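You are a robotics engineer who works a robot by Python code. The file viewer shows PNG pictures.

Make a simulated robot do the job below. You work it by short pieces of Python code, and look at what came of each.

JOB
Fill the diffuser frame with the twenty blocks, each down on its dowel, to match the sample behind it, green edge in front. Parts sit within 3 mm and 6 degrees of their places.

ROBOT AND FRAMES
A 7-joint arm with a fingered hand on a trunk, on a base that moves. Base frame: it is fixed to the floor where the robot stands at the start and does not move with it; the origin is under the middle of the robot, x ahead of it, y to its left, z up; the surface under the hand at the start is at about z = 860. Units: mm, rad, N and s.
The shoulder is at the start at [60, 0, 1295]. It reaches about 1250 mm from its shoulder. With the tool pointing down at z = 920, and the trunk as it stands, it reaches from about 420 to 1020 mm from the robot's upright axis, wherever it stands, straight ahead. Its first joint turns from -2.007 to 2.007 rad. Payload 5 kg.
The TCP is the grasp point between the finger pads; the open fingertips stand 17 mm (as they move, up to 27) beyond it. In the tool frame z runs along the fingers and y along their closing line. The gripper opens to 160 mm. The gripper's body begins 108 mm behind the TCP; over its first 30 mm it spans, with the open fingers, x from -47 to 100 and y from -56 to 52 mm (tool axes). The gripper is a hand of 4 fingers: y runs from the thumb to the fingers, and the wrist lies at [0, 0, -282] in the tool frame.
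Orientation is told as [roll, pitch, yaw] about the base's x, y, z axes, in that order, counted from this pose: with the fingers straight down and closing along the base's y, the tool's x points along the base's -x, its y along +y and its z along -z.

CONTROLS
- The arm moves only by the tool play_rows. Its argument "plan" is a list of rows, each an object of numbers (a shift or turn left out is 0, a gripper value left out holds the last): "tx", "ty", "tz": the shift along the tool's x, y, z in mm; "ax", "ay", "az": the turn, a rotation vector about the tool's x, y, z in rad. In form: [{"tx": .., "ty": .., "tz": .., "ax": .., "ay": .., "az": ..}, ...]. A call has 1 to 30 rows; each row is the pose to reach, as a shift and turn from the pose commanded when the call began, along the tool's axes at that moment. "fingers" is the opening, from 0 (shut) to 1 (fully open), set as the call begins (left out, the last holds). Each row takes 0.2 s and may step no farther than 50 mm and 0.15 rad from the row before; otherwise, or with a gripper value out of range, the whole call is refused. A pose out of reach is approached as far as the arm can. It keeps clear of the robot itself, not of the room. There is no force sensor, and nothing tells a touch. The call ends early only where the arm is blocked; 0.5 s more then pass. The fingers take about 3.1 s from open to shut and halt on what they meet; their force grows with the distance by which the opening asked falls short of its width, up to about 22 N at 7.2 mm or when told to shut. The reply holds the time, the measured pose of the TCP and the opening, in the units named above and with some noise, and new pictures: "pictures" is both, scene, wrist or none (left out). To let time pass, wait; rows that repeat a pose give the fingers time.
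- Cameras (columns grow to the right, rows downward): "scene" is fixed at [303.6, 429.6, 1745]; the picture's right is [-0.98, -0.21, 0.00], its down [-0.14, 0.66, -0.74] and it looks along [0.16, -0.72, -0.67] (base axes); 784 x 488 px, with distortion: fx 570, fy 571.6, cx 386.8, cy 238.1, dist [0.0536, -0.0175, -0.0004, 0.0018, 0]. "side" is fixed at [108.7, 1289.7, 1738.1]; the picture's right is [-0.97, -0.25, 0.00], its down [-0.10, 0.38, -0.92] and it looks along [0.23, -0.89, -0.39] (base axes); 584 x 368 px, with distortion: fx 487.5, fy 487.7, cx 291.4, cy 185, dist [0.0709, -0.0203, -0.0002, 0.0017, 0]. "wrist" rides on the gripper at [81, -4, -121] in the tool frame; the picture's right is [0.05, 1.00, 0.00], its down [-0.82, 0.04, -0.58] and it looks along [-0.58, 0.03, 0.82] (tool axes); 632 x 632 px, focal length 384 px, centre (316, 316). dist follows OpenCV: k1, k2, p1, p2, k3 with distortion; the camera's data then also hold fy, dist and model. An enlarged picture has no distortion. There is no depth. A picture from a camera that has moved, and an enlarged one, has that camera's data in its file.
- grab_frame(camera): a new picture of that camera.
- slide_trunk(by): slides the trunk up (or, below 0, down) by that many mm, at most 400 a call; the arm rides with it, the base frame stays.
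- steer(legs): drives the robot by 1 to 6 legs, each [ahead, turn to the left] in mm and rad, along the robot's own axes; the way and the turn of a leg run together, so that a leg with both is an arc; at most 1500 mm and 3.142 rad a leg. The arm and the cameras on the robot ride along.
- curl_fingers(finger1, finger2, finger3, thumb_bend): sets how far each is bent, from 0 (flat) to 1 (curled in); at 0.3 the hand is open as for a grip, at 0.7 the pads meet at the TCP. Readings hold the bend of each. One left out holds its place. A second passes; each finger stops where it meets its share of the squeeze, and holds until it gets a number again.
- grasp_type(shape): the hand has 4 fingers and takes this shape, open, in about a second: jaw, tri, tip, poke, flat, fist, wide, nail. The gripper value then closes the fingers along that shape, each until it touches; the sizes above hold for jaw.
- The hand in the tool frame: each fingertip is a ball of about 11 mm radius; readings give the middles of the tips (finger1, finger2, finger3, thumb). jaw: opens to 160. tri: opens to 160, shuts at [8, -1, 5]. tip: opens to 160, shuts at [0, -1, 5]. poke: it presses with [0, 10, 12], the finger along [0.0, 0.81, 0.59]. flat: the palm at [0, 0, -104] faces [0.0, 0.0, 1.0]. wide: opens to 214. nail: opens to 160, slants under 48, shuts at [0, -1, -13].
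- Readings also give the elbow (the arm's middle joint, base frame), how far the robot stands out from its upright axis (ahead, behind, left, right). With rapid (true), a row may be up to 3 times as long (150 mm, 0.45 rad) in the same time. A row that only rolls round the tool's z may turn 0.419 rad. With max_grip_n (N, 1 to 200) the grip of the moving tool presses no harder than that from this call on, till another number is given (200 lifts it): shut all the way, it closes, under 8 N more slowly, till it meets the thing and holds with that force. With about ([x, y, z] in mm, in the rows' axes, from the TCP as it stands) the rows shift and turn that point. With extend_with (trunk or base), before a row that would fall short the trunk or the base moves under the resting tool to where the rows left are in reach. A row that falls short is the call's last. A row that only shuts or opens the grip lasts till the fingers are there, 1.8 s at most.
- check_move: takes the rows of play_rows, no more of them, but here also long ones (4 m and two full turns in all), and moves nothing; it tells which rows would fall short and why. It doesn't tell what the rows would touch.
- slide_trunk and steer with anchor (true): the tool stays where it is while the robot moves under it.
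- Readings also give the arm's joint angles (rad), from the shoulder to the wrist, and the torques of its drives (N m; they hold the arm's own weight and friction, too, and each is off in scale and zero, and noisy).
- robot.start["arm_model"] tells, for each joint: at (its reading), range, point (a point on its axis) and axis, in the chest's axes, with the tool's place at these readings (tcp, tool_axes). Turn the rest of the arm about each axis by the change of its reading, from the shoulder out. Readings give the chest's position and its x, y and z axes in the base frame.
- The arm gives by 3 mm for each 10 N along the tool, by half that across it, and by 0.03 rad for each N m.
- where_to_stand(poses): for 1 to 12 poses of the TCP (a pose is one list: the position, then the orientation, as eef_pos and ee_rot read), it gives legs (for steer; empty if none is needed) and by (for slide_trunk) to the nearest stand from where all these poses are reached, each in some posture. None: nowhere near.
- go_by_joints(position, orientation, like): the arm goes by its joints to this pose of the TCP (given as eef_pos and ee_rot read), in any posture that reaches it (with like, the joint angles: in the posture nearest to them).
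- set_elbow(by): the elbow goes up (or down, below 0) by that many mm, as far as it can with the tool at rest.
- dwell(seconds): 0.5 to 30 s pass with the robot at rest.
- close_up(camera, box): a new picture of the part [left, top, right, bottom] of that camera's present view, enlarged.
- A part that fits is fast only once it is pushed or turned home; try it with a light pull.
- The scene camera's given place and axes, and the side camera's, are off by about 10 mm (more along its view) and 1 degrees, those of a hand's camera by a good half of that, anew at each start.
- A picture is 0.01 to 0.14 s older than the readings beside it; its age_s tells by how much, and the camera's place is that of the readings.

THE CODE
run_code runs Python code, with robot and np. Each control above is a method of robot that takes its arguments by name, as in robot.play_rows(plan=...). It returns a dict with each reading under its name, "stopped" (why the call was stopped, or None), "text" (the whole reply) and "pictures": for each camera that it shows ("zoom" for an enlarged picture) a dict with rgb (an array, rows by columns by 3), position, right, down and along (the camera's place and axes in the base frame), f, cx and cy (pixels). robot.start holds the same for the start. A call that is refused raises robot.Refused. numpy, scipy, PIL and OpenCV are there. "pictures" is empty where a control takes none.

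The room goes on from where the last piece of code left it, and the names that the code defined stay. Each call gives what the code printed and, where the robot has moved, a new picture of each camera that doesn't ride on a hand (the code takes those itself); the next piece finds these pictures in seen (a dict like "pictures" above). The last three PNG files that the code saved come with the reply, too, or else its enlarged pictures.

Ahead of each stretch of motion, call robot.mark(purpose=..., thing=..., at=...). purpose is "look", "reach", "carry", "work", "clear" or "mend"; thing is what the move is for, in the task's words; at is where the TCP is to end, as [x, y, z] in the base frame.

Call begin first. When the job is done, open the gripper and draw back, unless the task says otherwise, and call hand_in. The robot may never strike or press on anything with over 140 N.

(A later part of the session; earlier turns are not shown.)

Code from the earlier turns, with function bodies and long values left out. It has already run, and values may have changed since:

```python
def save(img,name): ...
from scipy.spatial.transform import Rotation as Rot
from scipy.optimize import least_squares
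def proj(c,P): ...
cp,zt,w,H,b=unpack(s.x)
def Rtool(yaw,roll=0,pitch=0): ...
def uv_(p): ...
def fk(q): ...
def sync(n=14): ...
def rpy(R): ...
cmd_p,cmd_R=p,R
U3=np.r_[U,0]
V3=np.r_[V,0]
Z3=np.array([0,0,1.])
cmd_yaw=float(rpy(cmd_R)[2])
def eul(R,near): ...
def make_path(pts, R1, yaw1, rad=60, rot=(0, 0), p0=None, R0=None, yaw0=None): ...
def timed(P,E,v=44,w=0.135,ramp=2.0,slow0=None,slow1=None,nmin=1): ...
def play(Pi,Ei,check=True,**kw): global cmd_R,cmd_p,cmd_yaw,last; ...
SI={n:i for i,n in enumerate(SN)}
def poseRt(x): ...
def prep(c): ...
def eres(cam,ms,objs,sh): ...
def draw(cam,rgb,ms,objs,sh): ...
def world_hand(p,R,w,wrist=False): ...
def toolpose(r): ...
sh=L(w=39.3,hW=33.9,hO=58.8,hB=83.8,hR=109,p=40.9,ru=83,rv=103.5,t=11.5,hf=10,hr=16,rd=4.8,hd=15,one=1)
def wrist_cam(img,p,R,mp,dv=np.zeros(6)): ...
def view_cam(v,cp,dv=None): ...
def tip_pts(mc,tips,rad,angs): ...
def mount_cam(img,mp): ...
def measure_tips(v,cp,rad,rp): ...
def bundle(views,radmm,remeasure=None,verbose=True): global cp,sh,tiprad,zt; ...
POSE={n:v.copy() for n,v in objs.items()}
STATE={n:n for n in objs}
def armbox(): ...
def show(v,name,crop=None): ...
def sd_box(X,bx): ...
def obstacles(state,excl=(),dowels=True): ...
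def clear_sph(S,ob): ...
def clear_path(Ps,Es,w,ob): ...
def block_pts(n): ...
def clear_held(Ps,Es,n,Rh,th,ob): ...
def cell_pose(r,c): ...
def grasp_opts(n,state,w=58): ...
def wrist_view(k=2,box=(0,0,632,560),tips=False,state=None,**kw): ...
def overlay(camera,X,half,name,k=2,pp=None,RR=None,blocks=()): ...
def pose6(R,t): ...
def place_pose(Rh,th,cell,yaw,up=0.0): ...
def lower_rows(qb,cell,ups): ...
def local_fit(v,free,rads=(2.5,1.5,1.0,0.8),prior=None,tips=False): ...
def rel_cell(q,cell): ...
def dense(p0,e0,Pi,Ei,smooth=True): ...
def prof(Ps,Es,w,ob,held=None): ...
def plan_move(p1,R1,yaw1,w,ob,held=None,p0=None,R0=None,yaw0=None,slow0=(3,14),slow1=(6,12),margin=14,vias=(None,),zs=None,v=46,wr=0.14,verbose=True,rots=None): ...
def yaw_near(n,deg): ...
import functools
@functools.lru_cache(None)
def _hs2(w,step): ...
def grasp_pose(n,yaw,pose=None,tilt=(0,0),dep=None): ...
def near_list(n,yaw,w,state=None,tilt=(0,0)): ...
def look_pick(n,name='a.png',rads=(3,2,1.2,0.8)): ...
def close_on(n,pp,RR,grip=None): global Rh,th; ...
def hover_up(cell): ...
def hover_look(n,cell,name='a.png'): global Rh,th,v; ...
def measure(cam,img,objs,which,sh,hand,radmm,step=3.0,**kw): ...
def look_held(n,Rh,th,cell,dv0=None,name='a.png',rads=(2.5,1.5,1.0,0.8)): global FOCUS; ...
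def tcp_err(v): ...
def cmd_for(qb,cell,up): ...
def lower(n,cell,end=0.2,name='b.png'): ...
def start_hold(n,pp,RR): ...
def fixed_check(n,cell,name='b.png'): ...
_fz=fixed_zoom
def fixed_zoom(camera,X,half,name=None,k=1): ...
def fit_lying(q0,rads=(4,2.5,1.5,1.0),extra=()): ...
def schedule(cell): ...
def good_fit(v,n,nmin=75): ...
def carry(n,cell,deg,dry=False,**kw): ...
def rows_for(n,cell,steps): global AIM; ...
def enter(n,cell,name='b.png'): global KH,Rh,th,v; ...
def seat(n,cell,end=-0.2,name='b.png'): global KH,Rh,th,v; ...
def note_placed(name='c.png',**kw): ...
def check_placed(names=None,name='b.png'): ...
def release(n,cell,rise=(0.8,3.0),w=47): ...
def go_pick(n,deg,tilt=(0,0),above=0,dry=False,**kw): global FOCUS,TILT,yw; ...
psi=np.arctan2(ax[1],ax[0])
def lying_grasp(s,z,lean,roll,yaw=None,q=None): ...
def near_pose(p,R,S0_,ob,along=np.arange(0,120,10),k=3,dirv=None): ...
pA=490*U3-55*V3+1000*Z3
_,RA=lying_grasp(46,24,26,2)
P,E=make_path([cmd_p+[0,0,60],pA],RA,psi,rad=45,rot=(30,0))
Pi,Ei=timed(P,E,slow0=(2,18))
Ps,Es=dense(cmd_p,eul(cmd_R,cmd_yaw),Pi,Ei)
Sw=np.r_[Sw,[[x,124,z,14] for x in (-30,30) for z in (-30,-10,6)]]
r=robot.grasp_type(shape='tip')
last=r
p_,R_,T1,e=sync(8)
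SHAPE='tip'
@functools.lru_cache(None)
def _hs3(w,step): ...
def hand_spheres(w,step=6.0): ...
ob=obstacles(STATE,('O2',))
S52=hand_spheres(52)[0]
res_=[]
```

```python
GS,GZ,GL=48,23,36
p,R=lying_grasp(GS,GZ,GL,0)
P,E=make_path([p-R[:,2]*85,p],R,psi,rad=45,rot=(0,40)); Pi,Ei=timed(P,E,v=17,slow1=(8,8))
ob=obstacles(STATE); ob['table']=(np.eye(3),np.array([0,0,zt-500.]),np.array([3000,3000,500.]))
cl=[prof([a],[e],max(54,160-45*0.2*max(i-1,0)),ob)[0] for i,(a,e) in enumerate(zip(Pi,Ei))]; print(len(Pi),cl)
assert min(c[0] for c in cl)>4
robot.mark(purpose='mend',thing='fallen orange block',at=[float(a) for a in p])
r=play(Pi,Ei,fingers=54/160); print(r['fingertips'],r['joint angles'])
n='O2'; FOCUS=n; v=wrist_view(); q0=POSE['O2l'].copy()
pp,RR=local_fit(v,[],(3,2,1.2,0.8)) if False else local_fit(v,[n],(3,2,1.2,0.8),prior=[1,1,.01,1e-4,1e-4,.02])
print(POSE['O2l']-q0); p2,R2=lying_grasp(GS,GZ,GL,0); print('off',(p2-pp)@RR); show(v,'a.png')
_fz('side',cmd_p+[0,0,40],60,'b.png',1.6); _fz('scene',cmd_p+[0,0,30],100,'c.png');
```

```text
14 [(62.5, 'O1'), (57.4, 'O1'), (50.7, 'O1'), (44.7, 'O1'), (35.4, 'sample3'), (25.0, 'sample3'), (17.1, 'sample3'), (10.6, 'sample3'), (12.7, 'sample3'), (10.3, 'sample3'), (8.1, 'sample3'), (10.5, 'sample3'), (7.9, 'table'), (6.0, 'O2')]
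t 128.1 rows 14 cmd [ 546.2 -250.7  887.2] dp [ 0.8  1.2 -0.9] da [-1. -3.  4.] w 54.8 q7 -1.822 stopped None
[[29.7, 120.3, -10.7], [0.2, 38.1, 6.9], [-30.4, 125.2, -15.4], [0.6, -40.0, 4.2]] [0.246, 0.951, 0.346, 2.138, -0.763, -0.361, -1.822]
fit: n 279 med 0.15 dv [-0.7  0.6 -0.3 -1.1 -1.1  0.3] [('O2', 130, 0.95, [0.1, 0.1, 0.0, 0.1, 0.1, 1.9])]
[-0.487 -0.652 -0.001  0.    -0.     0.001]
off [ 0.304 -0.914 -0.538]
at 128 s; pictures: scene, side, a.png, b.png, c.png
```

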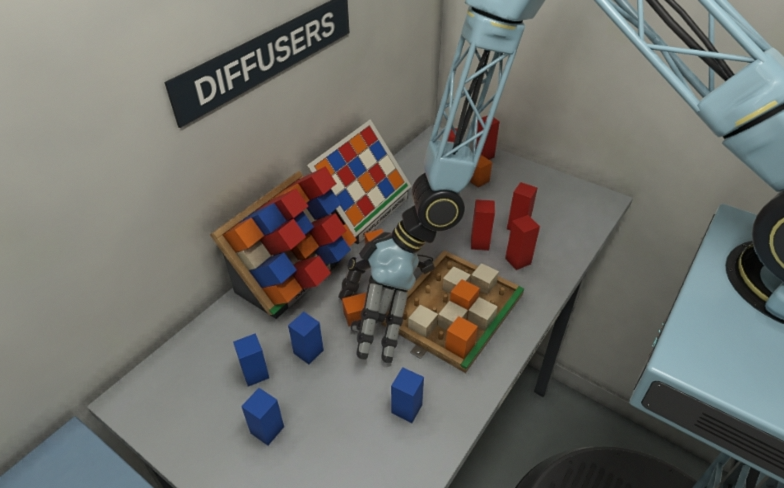

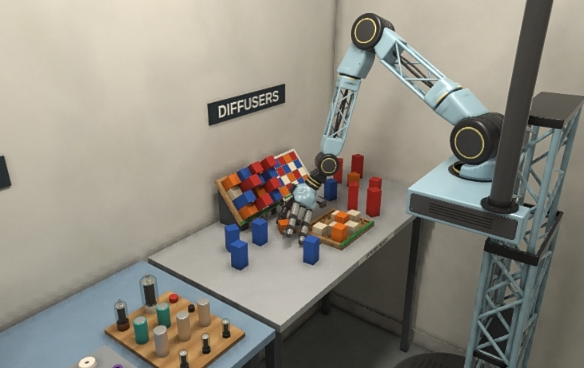

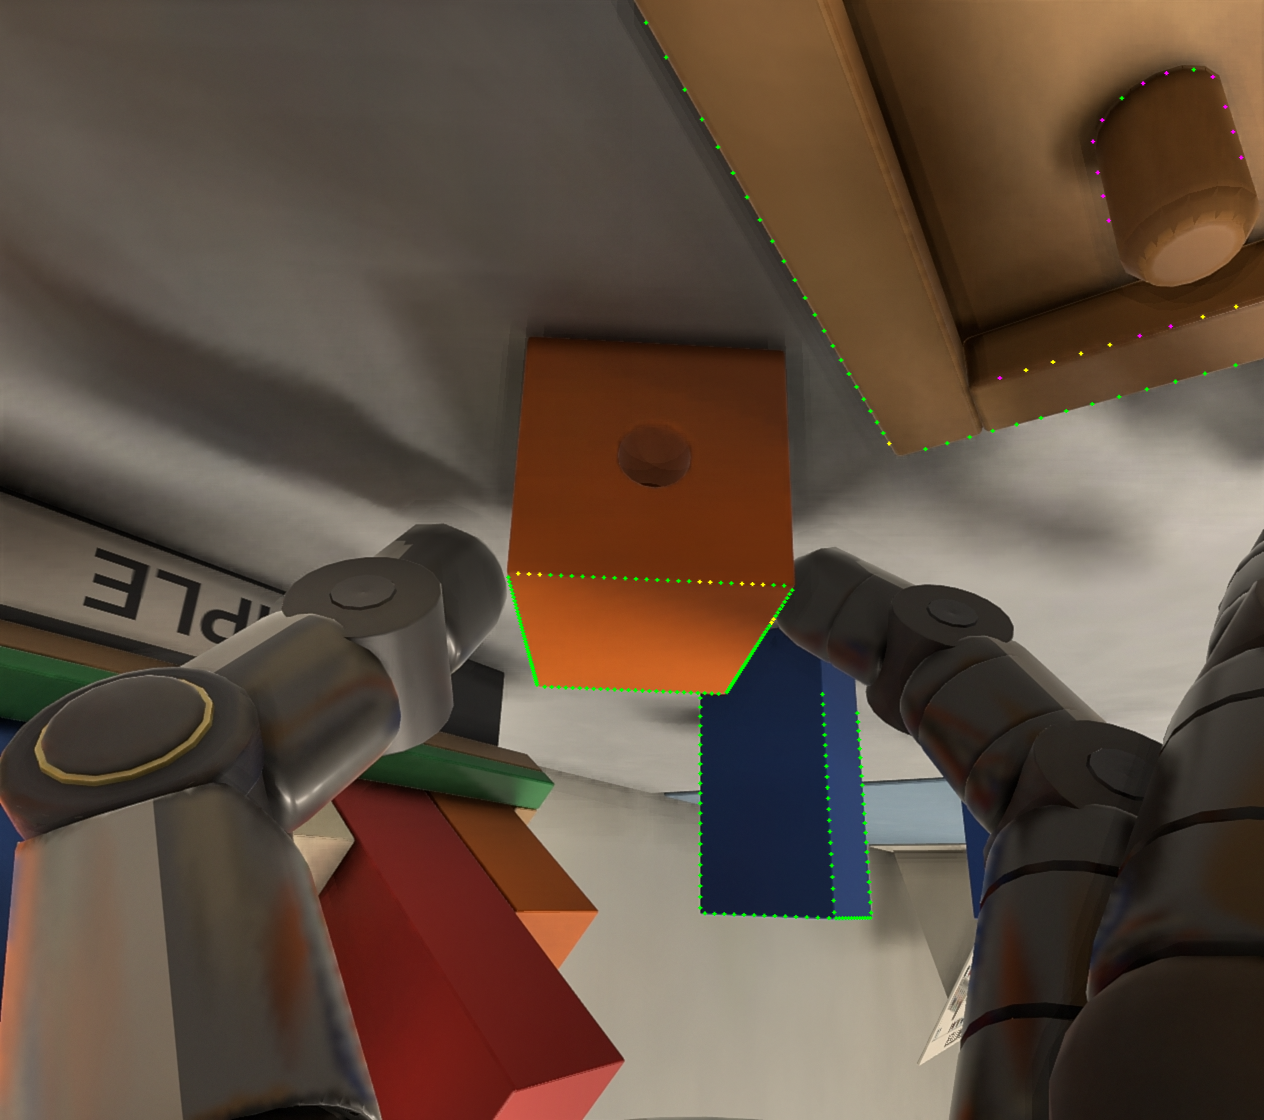

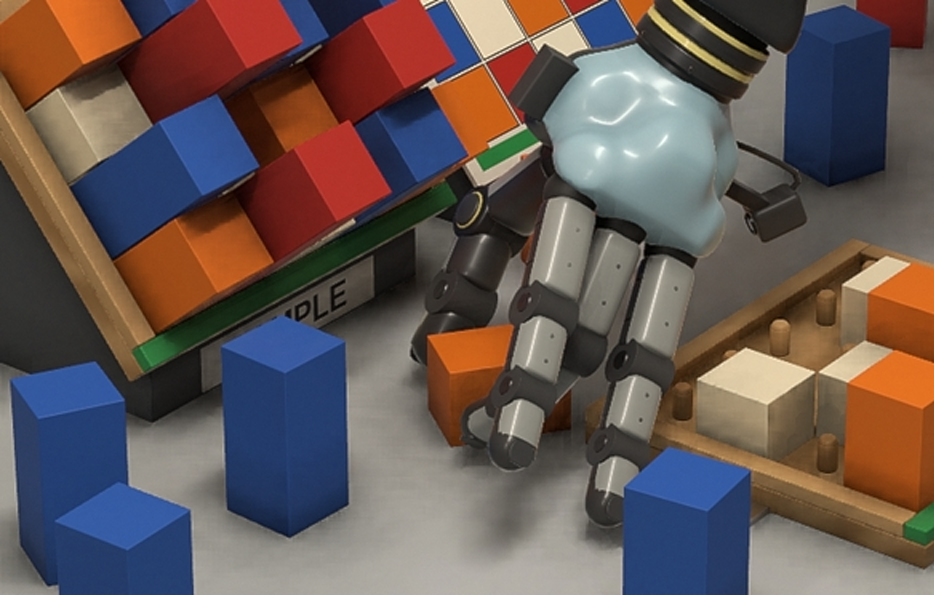

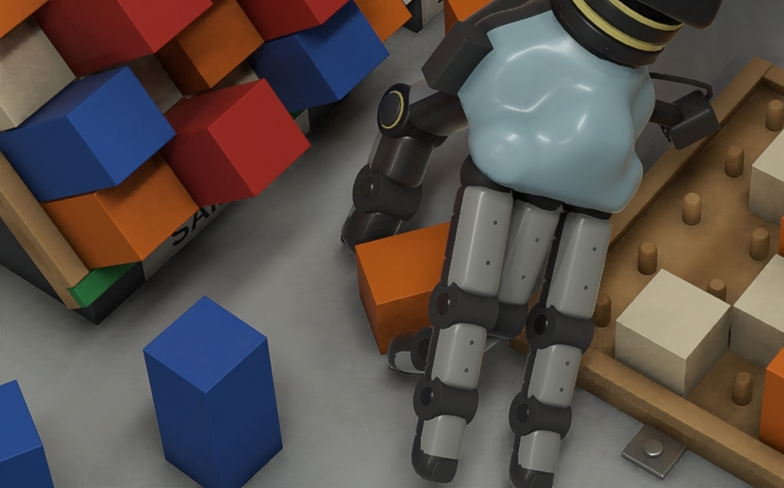

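```python
pc=cmd_p+(p2-pp); e=eul(cmd_R,cmd_yaw)
robot.mark(purpose='mend',thing='fallen orange block',at=[float(a) for a in pc])
r=play(np.array([pc]*6),np.array([e]*6),fingers=0.2,max_grip_n=2); print(r['fingertips'])
save(robot.grab_frame(camera='wrist')['pictures']['wrist']['rgb'],'a.png')
```

```text
t 129.7 rows 6 cmd [ 546.2 -251.7  887.5] dp [ 0.4  1.2 -0.9] da [-1. -3.  4.] w 37.8 q7 -1.822 stopped None
[[29.8, 116.6, -7.1], [-0.2, 28.8, 5.8], [-30.2, 115.9, -7.8], [0.2, -31.1, 3.7]]
at 130 s; pictures: scene, side, a.png
```

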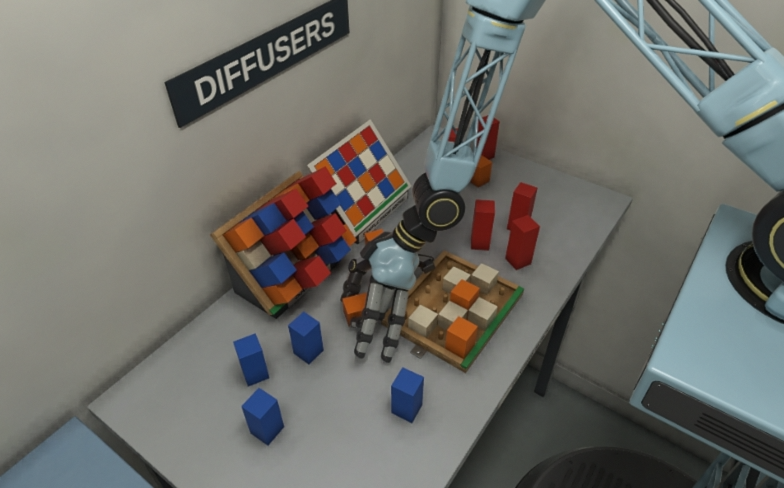

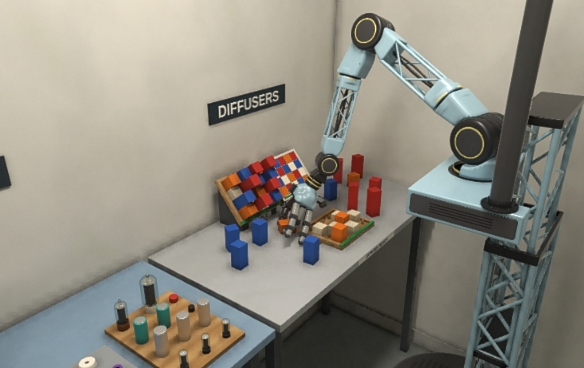

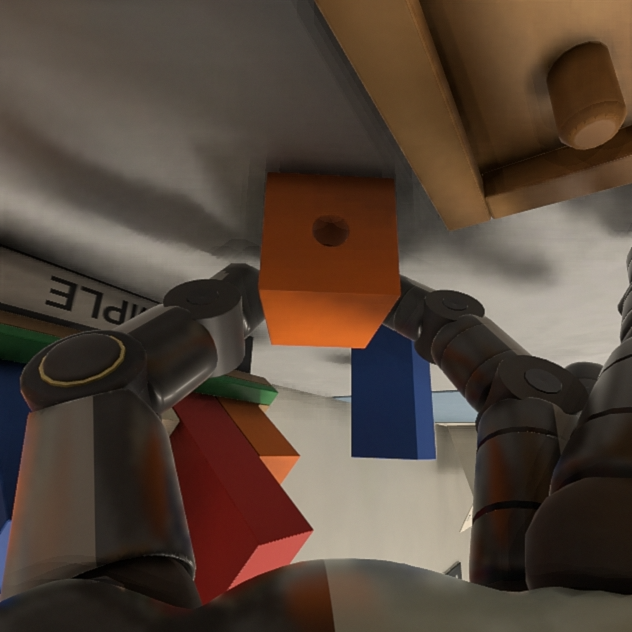

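```python
Rl,tl=poseRt(POSE['O2l']); ax=Rl[:,2].copy(); p_g=cmd_p.copy(); R_g=cmd_R.copy(); e_g=eul(cmd_R,cmd_yaw); q_l=POSE['O2l'].copy()
def arc(deg,shift=0):
    a=np.radians(deg); s_=GS*np.cos(a)-GZ*np.sin(a)+shift; z_=GS*np.sin(a)+GZ*np.cos(a)
    return p_g+ax*(s_-GS)+Z3*(z_-GZ)
Pi=np.array([arc(d,d*0.1) for d in (3,8,14,19,22)])
print(clear_path(Pi,[e_g]*5,40,obstacles(STATE,('O2',))))
robot.mark(purpose='mend',thing='fallen orange block',at=[float(a) for a in Pi[-1]])
r=play(Pi,np.array([e_g]*5)); print(r['fingertips'])
save(robot.grab_frame(camera='wrist')['pictures']['wrist']['rgb'],'a.png'); _fz('side',cmd_p,45,'b.png',1.6); _fz('scene',cmd_p,70,'c.png');
```

```text
(8.4, 'sample3', 3)
t 131.2 rows 5 cmd [ 537.8 -257.   903.8] dp [ 0.2  0.4 -0.5] da [-1. -3.  4.] w 37.7 q7 -1.806 stopped None
[[29.8, 116.6, -7.1], [-0.2, 28.8, 5.8], [-29.7, 115.5, -7.2], [0.2, -31.1, 3.7]]
at 131 s; pictures: scene, side, a.png, b.png, c.png
```

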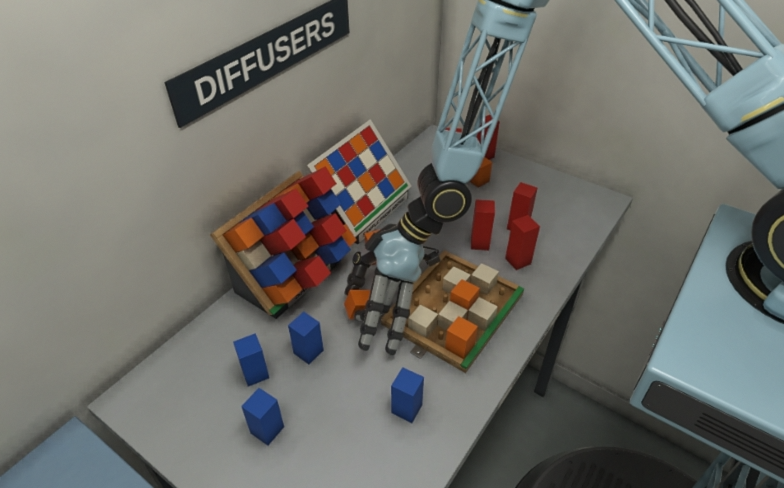

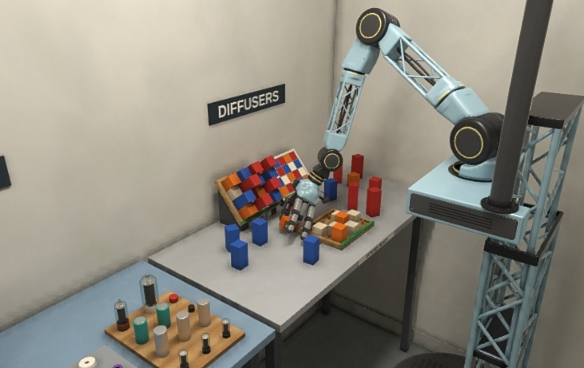

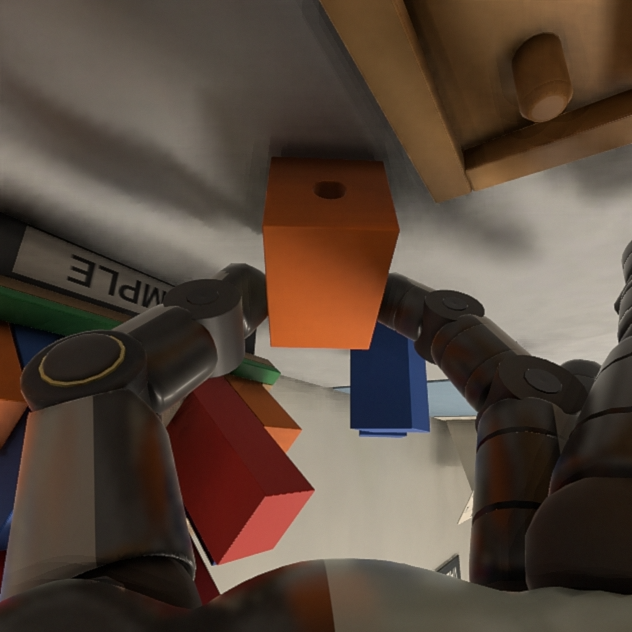

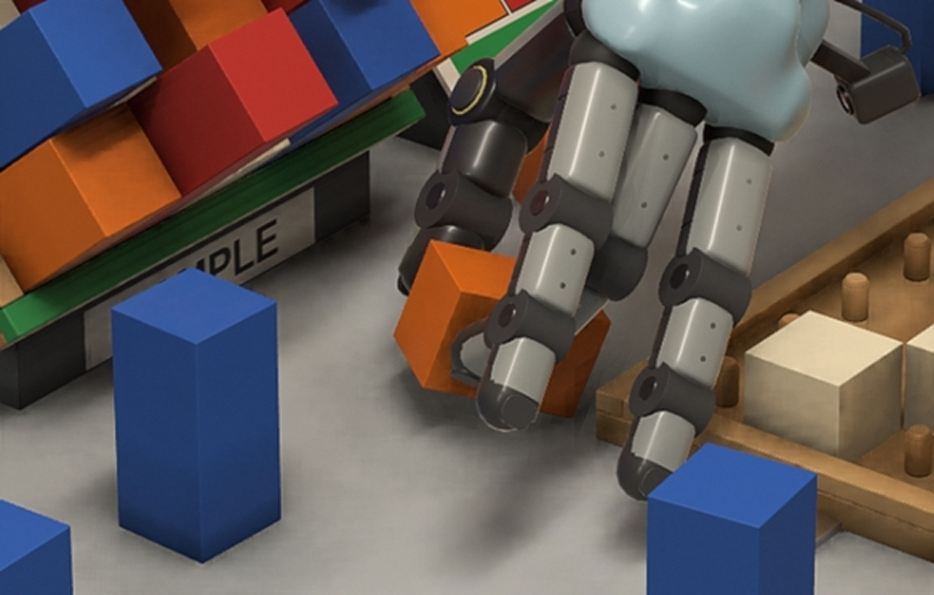

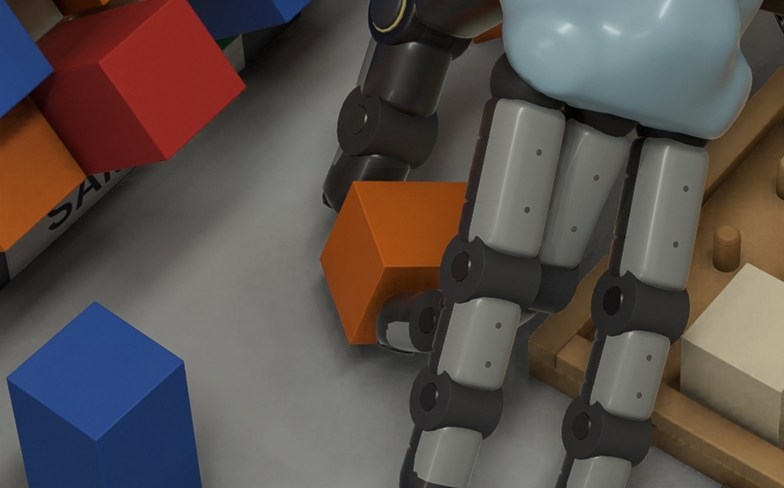

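```python
lat=np.cross(Z3,ax); c_g=p_g+R_g@[0,0,5]
def pivot_pose(deg,sa,sl,lean,press=0):
    a=np.radians(deg); s_=GS*np.cos(a)-GZ*np.sin(a)+sa; z_=GS*np.sin(a)+GZ*np.cos(a)-press
    c=c_g+ax*(s_-GS)+lat*sl+Z3*(z_-GZ); R=R_g@Rot.from_rotvec([0,np.radians(GL-lean),0]).as_matrix()
    E0=q_l[:3]*[1,1,0]+zt*Z3+ax*sa+lat*sl; D=Rot.from_rotvec(-lat*a).as_matrix(); Rb=D@poseRt(q_l)[0]
    return c-R@[0,0,5],R,Rb,E0+D@(Z3*sh[0]/2)
ob=obstacles(STATE,('O2',)); S40=hand_spheres(40)[0]; B=block_pts('O2')
def seq(A_,L_):
    out=[]
    for d,f,lean,pr in ((24,.08,36,0),(28,.3,36,0),(33,.6,36,0),(38,.87,36,0),(44,1,36,0),(51,1,35,0.1),(58,1,32,.3),(65,1,27,.4),(72,1,21,.4),(79,1,14,.4),(85,1,8,.4),(89,1,3,.4),(90,1,0,.4)):
        out.append(pivot_pose(d,2.2+(A_-2.2)*f,L_*f,lean,pr))
    return out
for A_,L_ in ((32,0),(35,10),(45,20),(45,30),(45,40),(45,50),(52,45),(52,60)):
    hs=[];bs=[]
    for p,R,Rb,tb in seq(A_,L_):
        S=S40.copy(); S[:,:3]=S[:,:3]@R.T+p; hs.append(clear_sph(S,ob)); bs.append(clear_sph(np.c_[B@Rb.T+tb,np.zeros(len(B))],ob))
    print(A_,L_,min(hs,key=lambda a:a[0]),int(np.argmin([a[0] for a in hs])),min(bs,key=lambda a:a[0]),int(np.argmin([a[0] for a in bs])))
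_,_,Rb,tb=pivot_pose(22,2.2,0,36); POSE['O2p']=pose6(Rb,tb); STATE['O2']='O2p'
v=wrist_view(); pp,RR=local_fit(v,[n],(3,2,1.2,0.8)); Rb2,tb2=poseRt(POSE['O2p']); print('angle',np.degrees(np.arcsin(Rb2[2,2])),'shift',tb2-tb,'pinch in block',Rb2.T@(pp+RR@[0,0,5]-tb2),'lowest',(B@Rb2.T+tb2)[:,2].min()-zt)
```

```text
32 0 (0.0, 'sample3') 3 (9.1, 'rim2') 11
35 10 (5.3, 'sample3') 3 (2.7, 'rim2') 11
45 20 (7.2, 'sample3') 2 (7.4, 'rim2') 11
45 30 (8.7, 'sample3') 0 (7.2, 'rim2') 11
45 40 (9.4, 'sample3') 0 (6.9, 'rim2') 1
45 50 (9.9, 'B4') 7 (6.0, 'rim2') 1
52 45 (9.4, 'sample3') 0 (7.9, 'rim2') 1
52 60 (-0.1, 'B4') 8 (8.1, 'rim2') 1
fit: n 317 med 0.3 dv [-0.6 -0.2 -0.7  1.1 -0.  -0. ] [('O2', 130, 0.9, [0.2, 0.2, 0.2, 2.5, 5.6, 3.0])]
angle 21.396812013497378 shift [-0.17  -0.538  0.179] pinch in block [ 0.111  3.139 47.813] lowest -0.12208868361517489
at 131 s; pictures: 571_zoom.png, 572_zoom.png, 573_zoom.png
```

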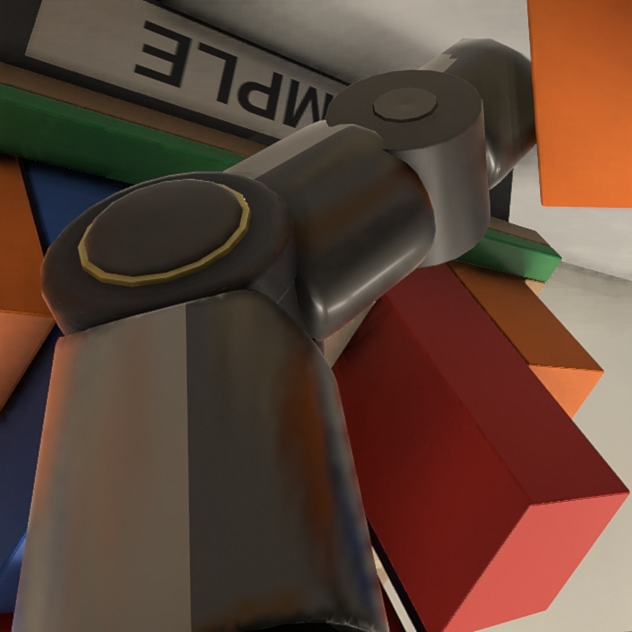

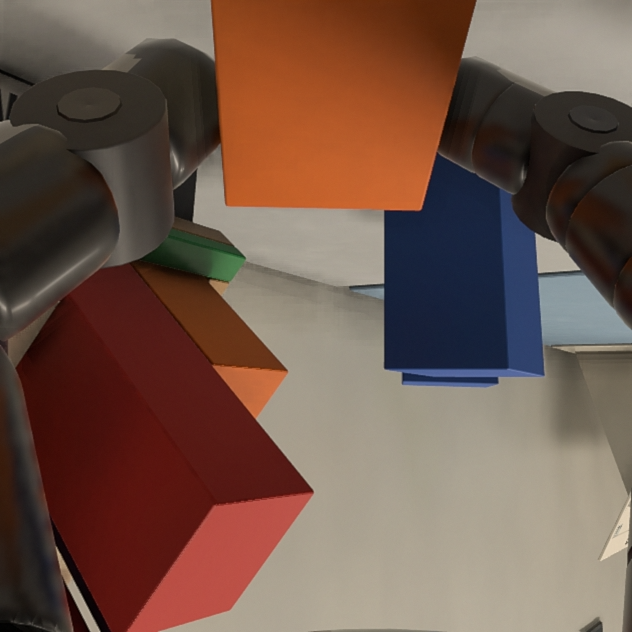

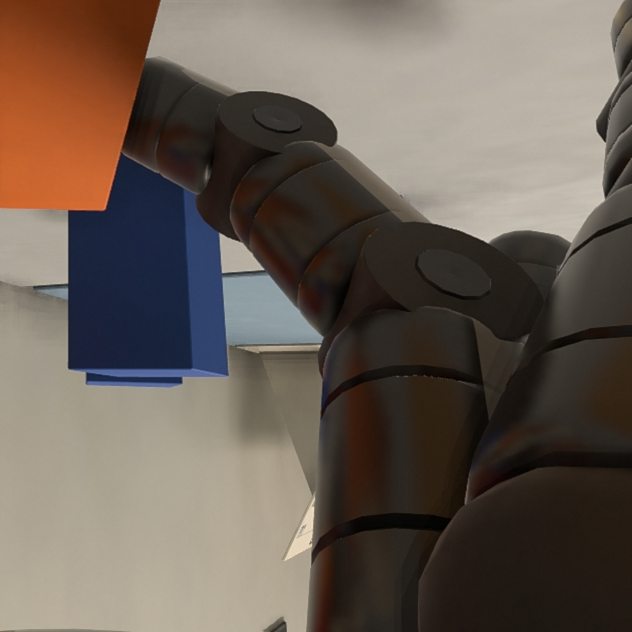

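```python
SQ=seq(48,33)
def run_seq(sq,**kw):
    Pi=np.array([a[0] for a in sq]); Ei=np.array([eul(a[1],cmd_yaw) for a in sq])
    robot.mark(purpose='mend',thing='fallen orange block (stand it up)',at=[float(a) for a in Pi[-1]])
    r=play(Pi,Ei,**kw); print(r['joint angles'])
    Rb,tb=sq[-1][2:]; POSE['O2p']=pose6(Rb,tb); v=wrist_view(); pp,RR=local_fit(v,[n],(5,3,2,1.2,0.8),prior=[3,3,3,.1,.1,.1]); Rb2,tb2=poseRt(POSE['O2p'])
    print('angle',np.degrees(np.arcsin(Rb2[2,2])),'shift',tb2-tb,'pinch in block',Rb2.T@(pp+RR@[0,0,5]-tb2),'lowest',(B@Rb2.T+tb2)[:,2].min()-zt)
    show(v,'a.png',np.s_[100:1000,200:1100]); _fz('side',cmd_p,45,'b.png',1.6)
    return v,pp,RR
v,pp,RR=run_seq(SQ[:6])
```

```text
t 132.7 rows 6 cmd [ 539.4 -217.2  916.2] dp [-0.5  1.8 -1.4] da [5. 2. 2.] w 37.7 q7 -1.796 stopped None
[0.176, 0.873, 0.34, 2.194, -0.696, -0.354, -1.796]
fit: n 308 med 0.34 dv [-0.5  0.4 -0.3  3.6  1.6 -1.4] [('O2', 124, 0.81, [0.3, 0.3, 0.2, 7.8, 7.6, 9.4])]
angle 48.954560911801224 shift [-2.01  -1.549  1.651] pinch in block [ 0.578  1.876 48.259] lowest 0.6827819914394695
at 133 s; pictures: scene, side, a.png, b.png
```

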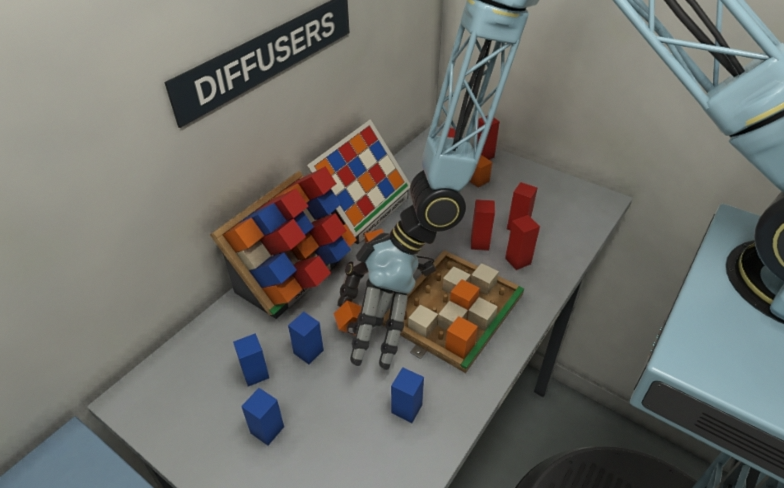

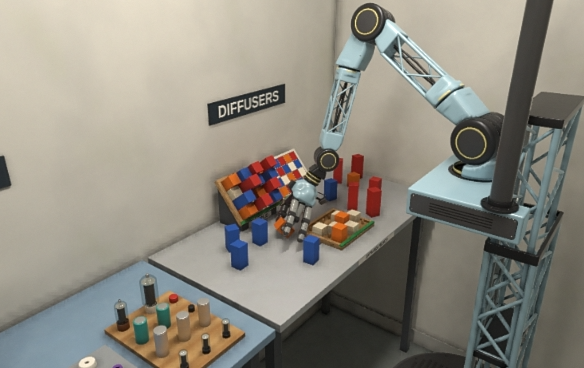

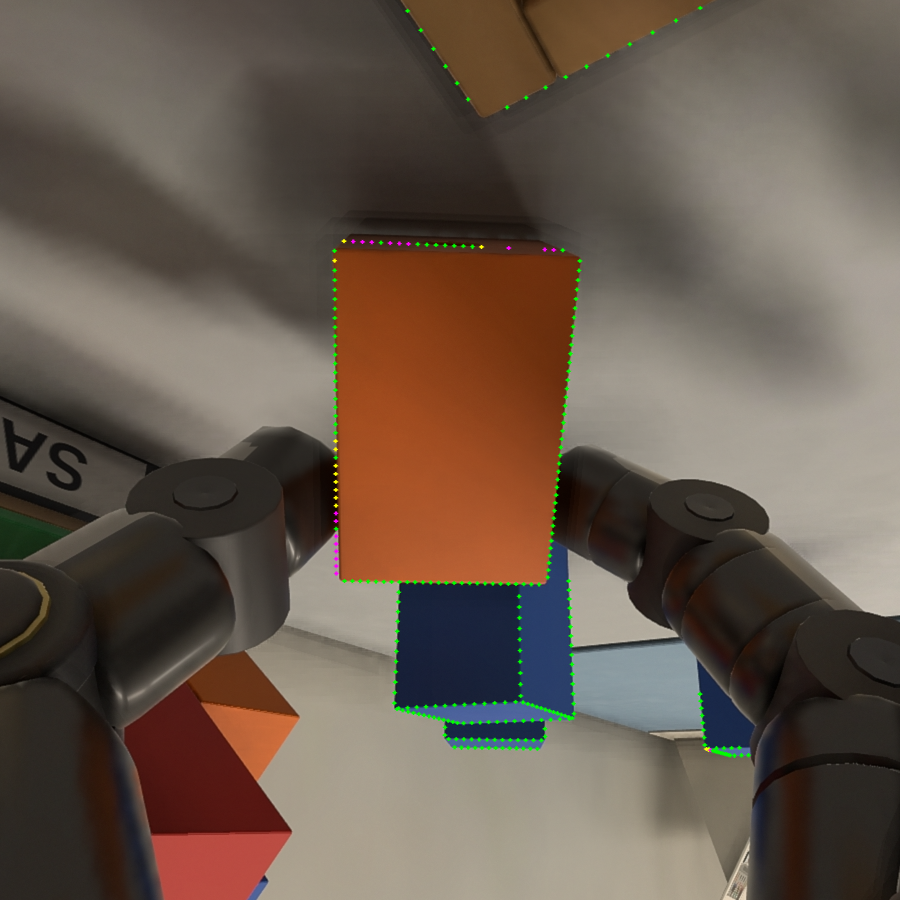

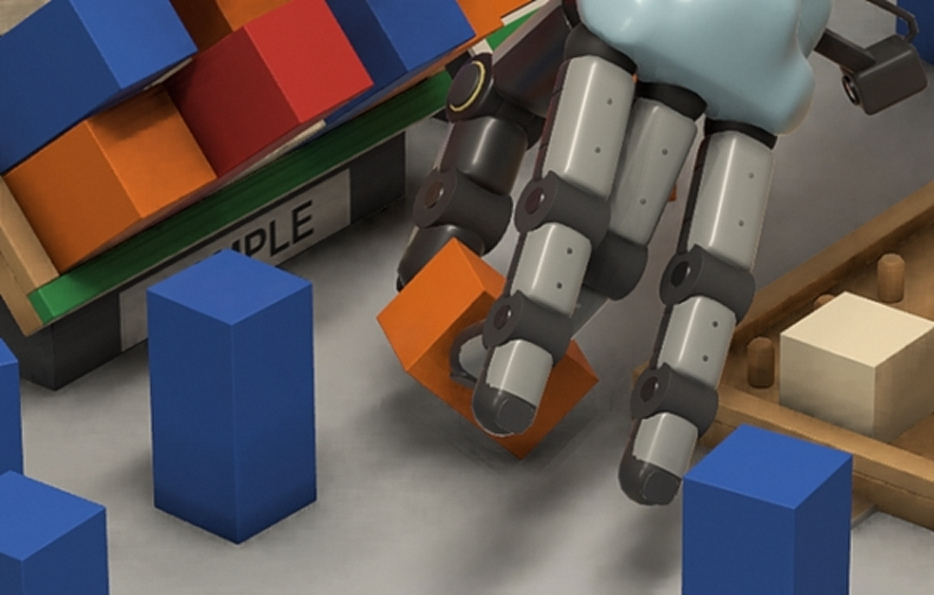

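```python
SQ2=[pivot_pose(d,47.5,33,lean,pr) for d,lean,pr in ((55,35,.5),(61,31,.8),(67,26,.8),(73,20,.8),(79,14,.7),(85,8,.6),(89,3,.5),(90.5,0,.5))]
v,pp,RR=run_seq(SQ2)
```

```text
t 134.8 rows 8 cmd [ 511.  -234.7  912.7] dp [0.5 0.9 0.7] da [3. 3. 2.] w 37.7 q7 -1.723 stopped None
[-0.035, 0.831, 0.307, 1.981, -0.576, 0.417, -1.723]
fit: n 430 med 0.27 dv [-1.1  0.4  0.8  2.3 -5.4 -0.7] [('O2', 130, 0.82, [0.2, 0.1, 0.2, 6.7, 3.2, 4.4])]
angle 77.90060898469167 shift [-9.763 -9.535  5.789] pinch in block [ 0.923 -1.428 44.049] lowest 0.3629699874574044
at 135 s; pictures: scene, side, a.png, b.png
```

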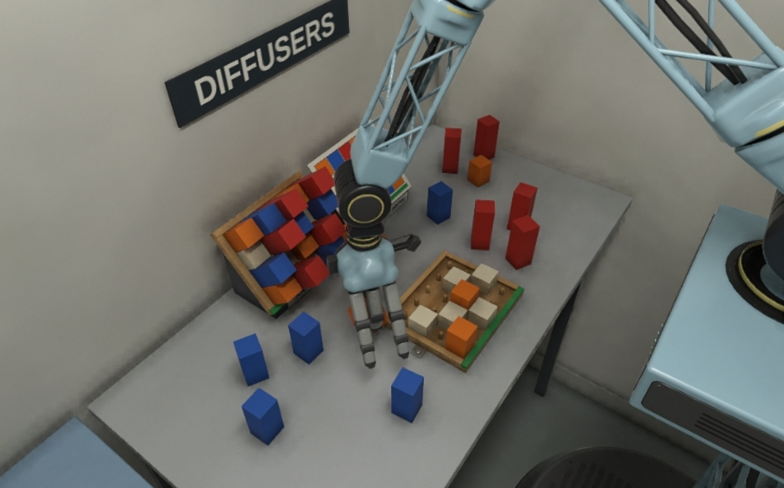

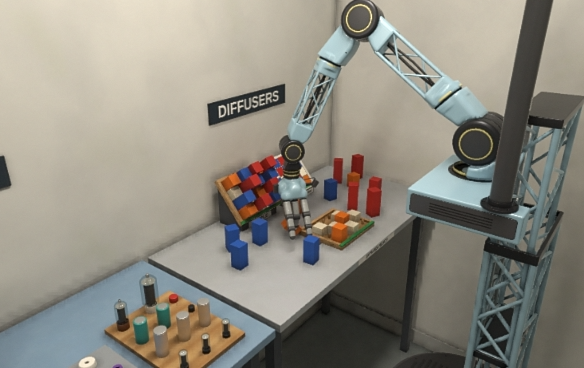

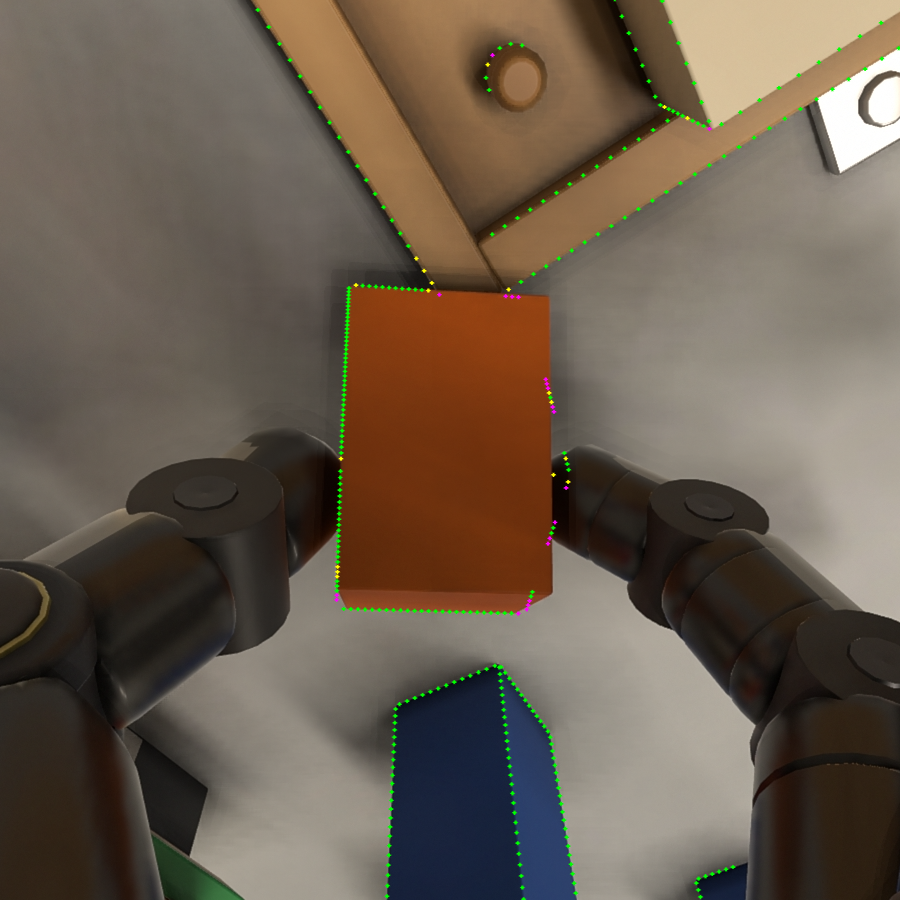

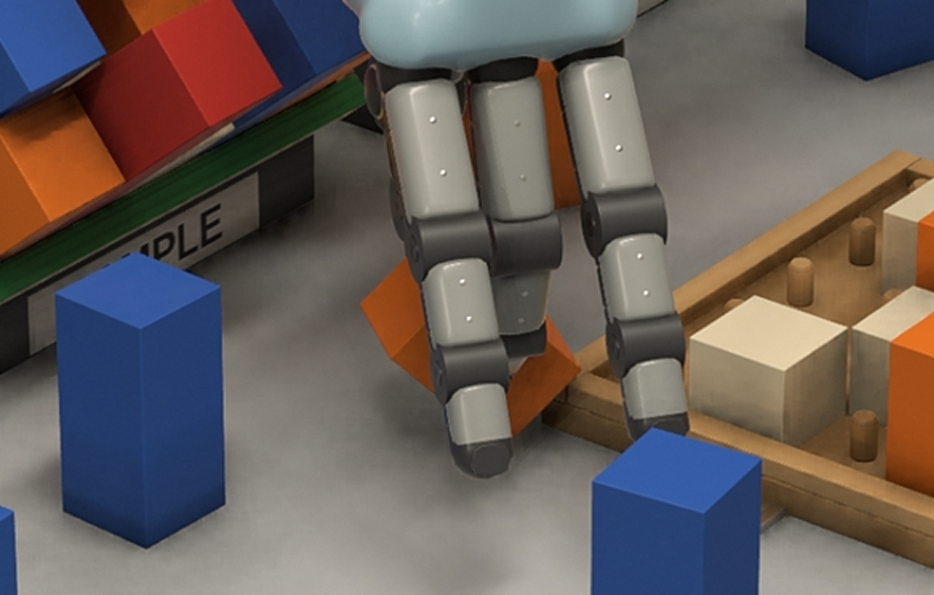

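```python
def refit_pivot(deg):
    a=np.radians(deg); Rb=Rot.from_rotvec(-lat*a).as_matrix()@poseRt(q_l)[0]; c=cmd_p+cmd_R@[0,0,5]
    POSE['O2p']=pose6(Rb,c-Rb@[0,3,47.8]); v['dv']=np.zeros(6)
    pp,RR=local_fit(v,[n],(3,2,1.2,0.8),prior=[2,2,2,.1,.1,.1]); Rb2,tb2=poseRt(POSE['O2p'])
    print('angle',np.degrees(np.arcsin(Rb2[2,2])),'pinch in block',Rb2.T@(pp+RR@[0,0,5]-tb2),'lowest',(B@Rb2.T+tb2)[:,2].min()-zt,clear_sph(np.c_[B@Rb2.T+tb2,np.zeros(len(B))],obstacles(STATE,('O2',))))
    return pp,RR,Rb2,tb2
for d in (40,47,44): pp,RR,Rb,tb=refit_pivot(d)
show(v,'a.png',np.s_[100:1000,200:1100]); overlay('side',cmd_p,45,'b.png',1.6,blocks=[(n,POSE['O2p'])])
Rh,th=RR.T@Rb,RR.T@(tb-pp); print(uv_(cmd_p))
ob=obstacles(STATE,('O2',)); ob['table']=(np.eye(3),np.array([0,0,zt-500.]),np.array([3000,3000,500.]))
def stand_pose(u_,v_,dyaw,up=0):
    Rz=Rot.from_euler('z',np.radians(dyaw)).as_matrix(); Rs=Rz@Rot.from_rotvec(-lat*np.pi/2).as_matrix()@poseRt(q_l)[0]
    R=Rs@Rh.T; return u_*U3+v_*V3+(zt+up)*Z3-R@th,R,Rs
out=[]
for u_ in (550,565,580):
  for v_ in (0,10,25):
    for dy in (0,-15,-30,-45,-54):
        p,R,Rs=stand_pose(u_,v_,dy); a=near_pose(p,R,S40,ob,along=[0,10],dirv=Z3,k=1)[0]; tb_=u_*U3+v_*V3+zt*Z3
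        bb=clear_sph(np.c_[B@Rs.T+tb_,np.zeros(len(B))],obstacles(STATE,('O2',)))
        Rv=Rtool(psi+np.radians(dy)); a2=near_pose(p+R@[0,0,5]-Rv@[0,0,5],Rv,hand_spheres(50)[0],ob,along=[0,30,60],k=1)[0]
        out.append((min(a[1][0],bb[0],a2[1][0]),u_,v_,dy,a,bb,a2))
for a in sorted(out,key=lambda a:-a[0])[:8]: print(a)
```

```text
fit: n 348 med 0.26 dv [-1.   0.4  0.8  2.  -5.2 -0.6] [('O2', 73, 0.7, [0.6, 0.4, 0.4, 16.7, 20.2, 16.3])]
angle 41.20275648997229 pinch in block [ 0.221  6.17  48.647] lowest -3.6155536410747118 (-2.6, 'rim2')
fit: n 323 med 0.23 dv [-1.1  0.4  0.8  2.1 -5.3 -0.7] [('O2', 47, 0.94, [0.6, 0.6, 1.6, 53.2, 28.6, 20.1])]
angle 46.92460037220185 pinch in block [ 1.296  3.641 47.937] lowest -3.6138777877463326 (-4.1, 'rim2')
fit: n 322 med 0.23 dv [-1.1  0.4  0.8  2.1 -5.3 -0.7] [('O2', 46, 0.96, [0.7, 0.8, 1.4, 60.3, 34.8, 21.2])]
angle 44.392329760678436 pinch in block [ 1.255  3.819 47.608] lowest -2.916398210169973 (-2.7, 'rim2')
[[562. -19.]]
(19.7, 565, 25, -45, ('O1', (19.7, 0)), (29.1, 'B3'), ('B3', (21.7, 0)))
(14.7, 565, 0, 0, ('O4', (14.7, 0)), (23.6, 'rim2'), ('B4', (17.1, 0)))
(14.0, 580, 25, -45, ('B3', (18.3, 10)), (24.9, 'B3'), ('B3', (14.0, 0)))
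(13.7, 580, 10, -15, ('W2', (13.7, 0)), (37.4, 'B3'), ('sample1', (20.6, 0)))
(13.3, 580, 10, -30, ('O1', (13.3, 0)), (34.1, 'rim2'), ('B3', (26.8, 0)))
(13.3, 580, 25, -30, ('O1', (13.3, 0)), (22.5, 'B3'), ('sample1', (26.1, 0)))
(13.2, 580, 0, -30, ('O1', (13.2, 0)), (28.4, 'rim2'), ('B3', (26.1, 0)))
(11.5, 565, 10, 0, ('B4', (14.0, 0)), (31.8, 'rim2'), ('B4', (11.5, 0)))
at 135 s; pictures: a.png, b.png
```

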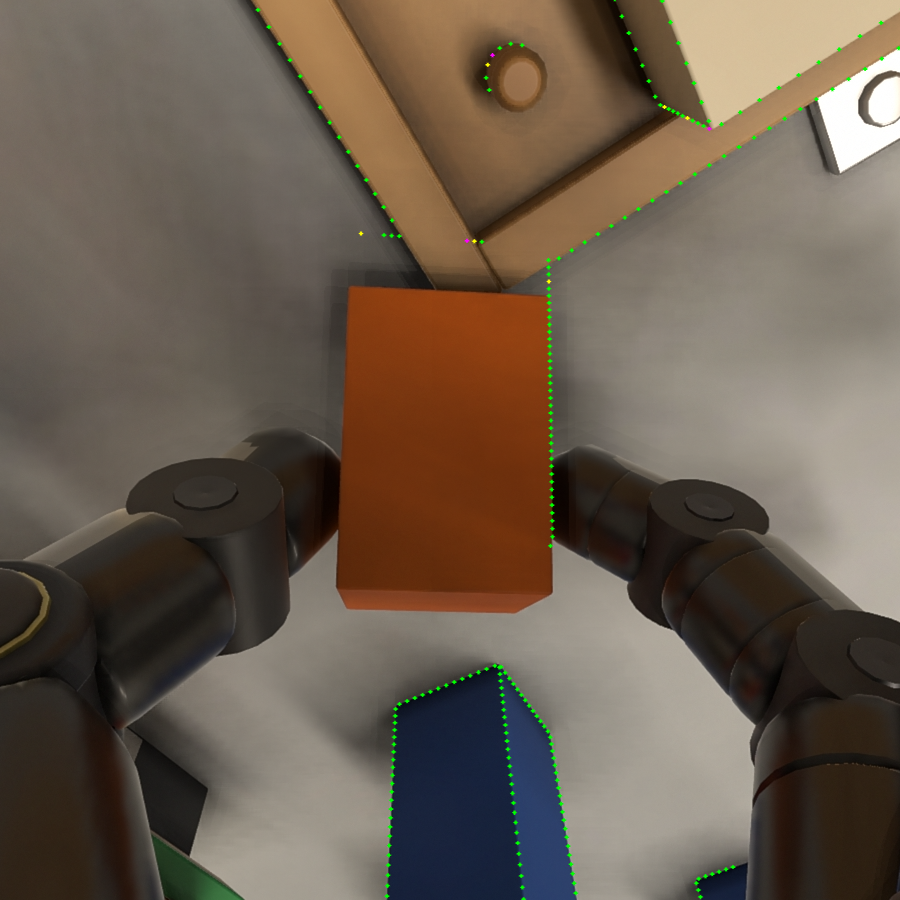

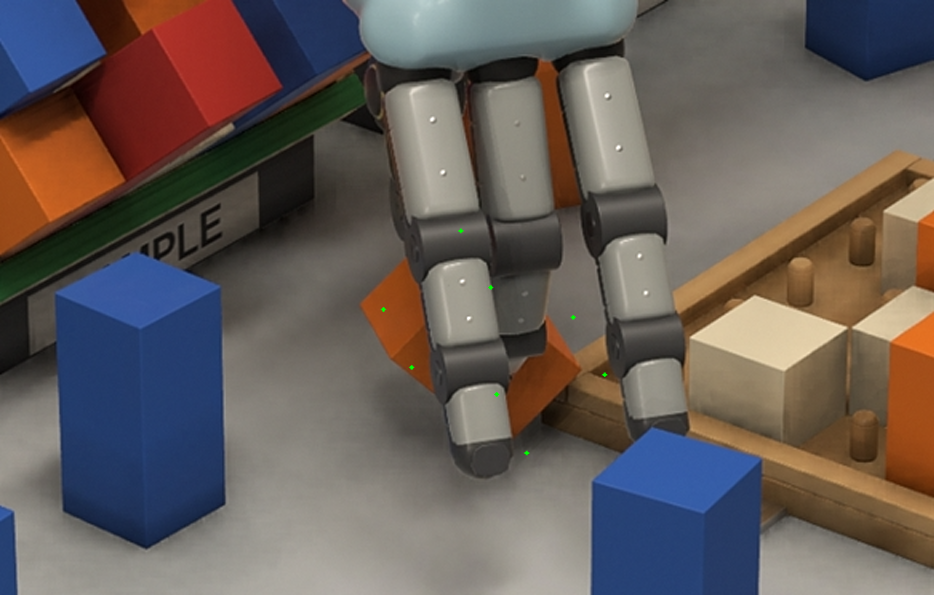

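```python
cw=view_cam(v,cp); pts=np.array([(349,286),(549,295),(552,593),(336,588),(344,608),(518,613)])+[200,100]
w2=sh[0]/2; hO=sh[SI['hO']]
loc=np.array([(-1,1,0),(1,1,0),(1,1,1),(-1,1,1),(-1,-1,1),(1,-1,1)])*[w2,w2,hO]
best=None
for sg_ in (1,-1):
    l=loc*[sg_,1,1]
    def f(x):
        R=Rot.from_rotvec(x[3:]).as_matrix()@Rb; return (proj(cw,l@R.T+x[:3])-pts).ravel()
    s=least_squares(f,np.r_[tb,0,0,0])
    if best is None or s.cost<best[0]: best=(s.cost,s.x,s.fun)
print(best[2].round(1)); x=best[1]; POSE['O2p']=pose6(Rot.from_rotvec(x[3:]).as_matrix()@Rb,x[:3])
pp,RR=local_fit(v,[n],(1.5,1.0,0.8),prior=[2,2,2,.1,.1,.1]); Rb,tb=poseRt(POSE['O2p'])
print('angle',np.degrees(np.arcsin(Rb[2,2])),'pinch in block',Rb.T@(pp+RR@[0,0,5]-tb),'lowest',(B@Rb.T+tb)[:,2].min()-zt,clear_sph(np.c_[B@Rb.T+tb,np.zeros(len(B))],obstacles(STATE,('O2',))))
show(v,'a.png',np.s_[100:1000,200:1100]); overlay('side',cmd_p,45,'b.png',1.6,blocks=[(n,POSE['O2p'])]); print(last['fingertips'])
```

```text
[-0.5 -0.4  0.2  0.3  0.7  0.3 -0.7 -0.4  2.   0.5 -1.8 -0.3]
fit: n 466 med 0.24 dv [-1.1  0.4  0.8  2.2 -5.3 -0.7] [('O2', 182, 0.98, [0.1, 0.1, 0.2, 2.2, 5.0, 4.7])]
angle 46.108343262779215 pinch in block [ 0.41   6.012 38.267] lowest 2.2371227994750598 (2.6, 'rim2')
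[[29.8, 116.6, -7.1], [-0.2, 28.8, 5.8], [-29.7, 115.5, -7.2], [0.2, -31.1, 3.7]]
at 135 s; pictures: a.png, b.png
```

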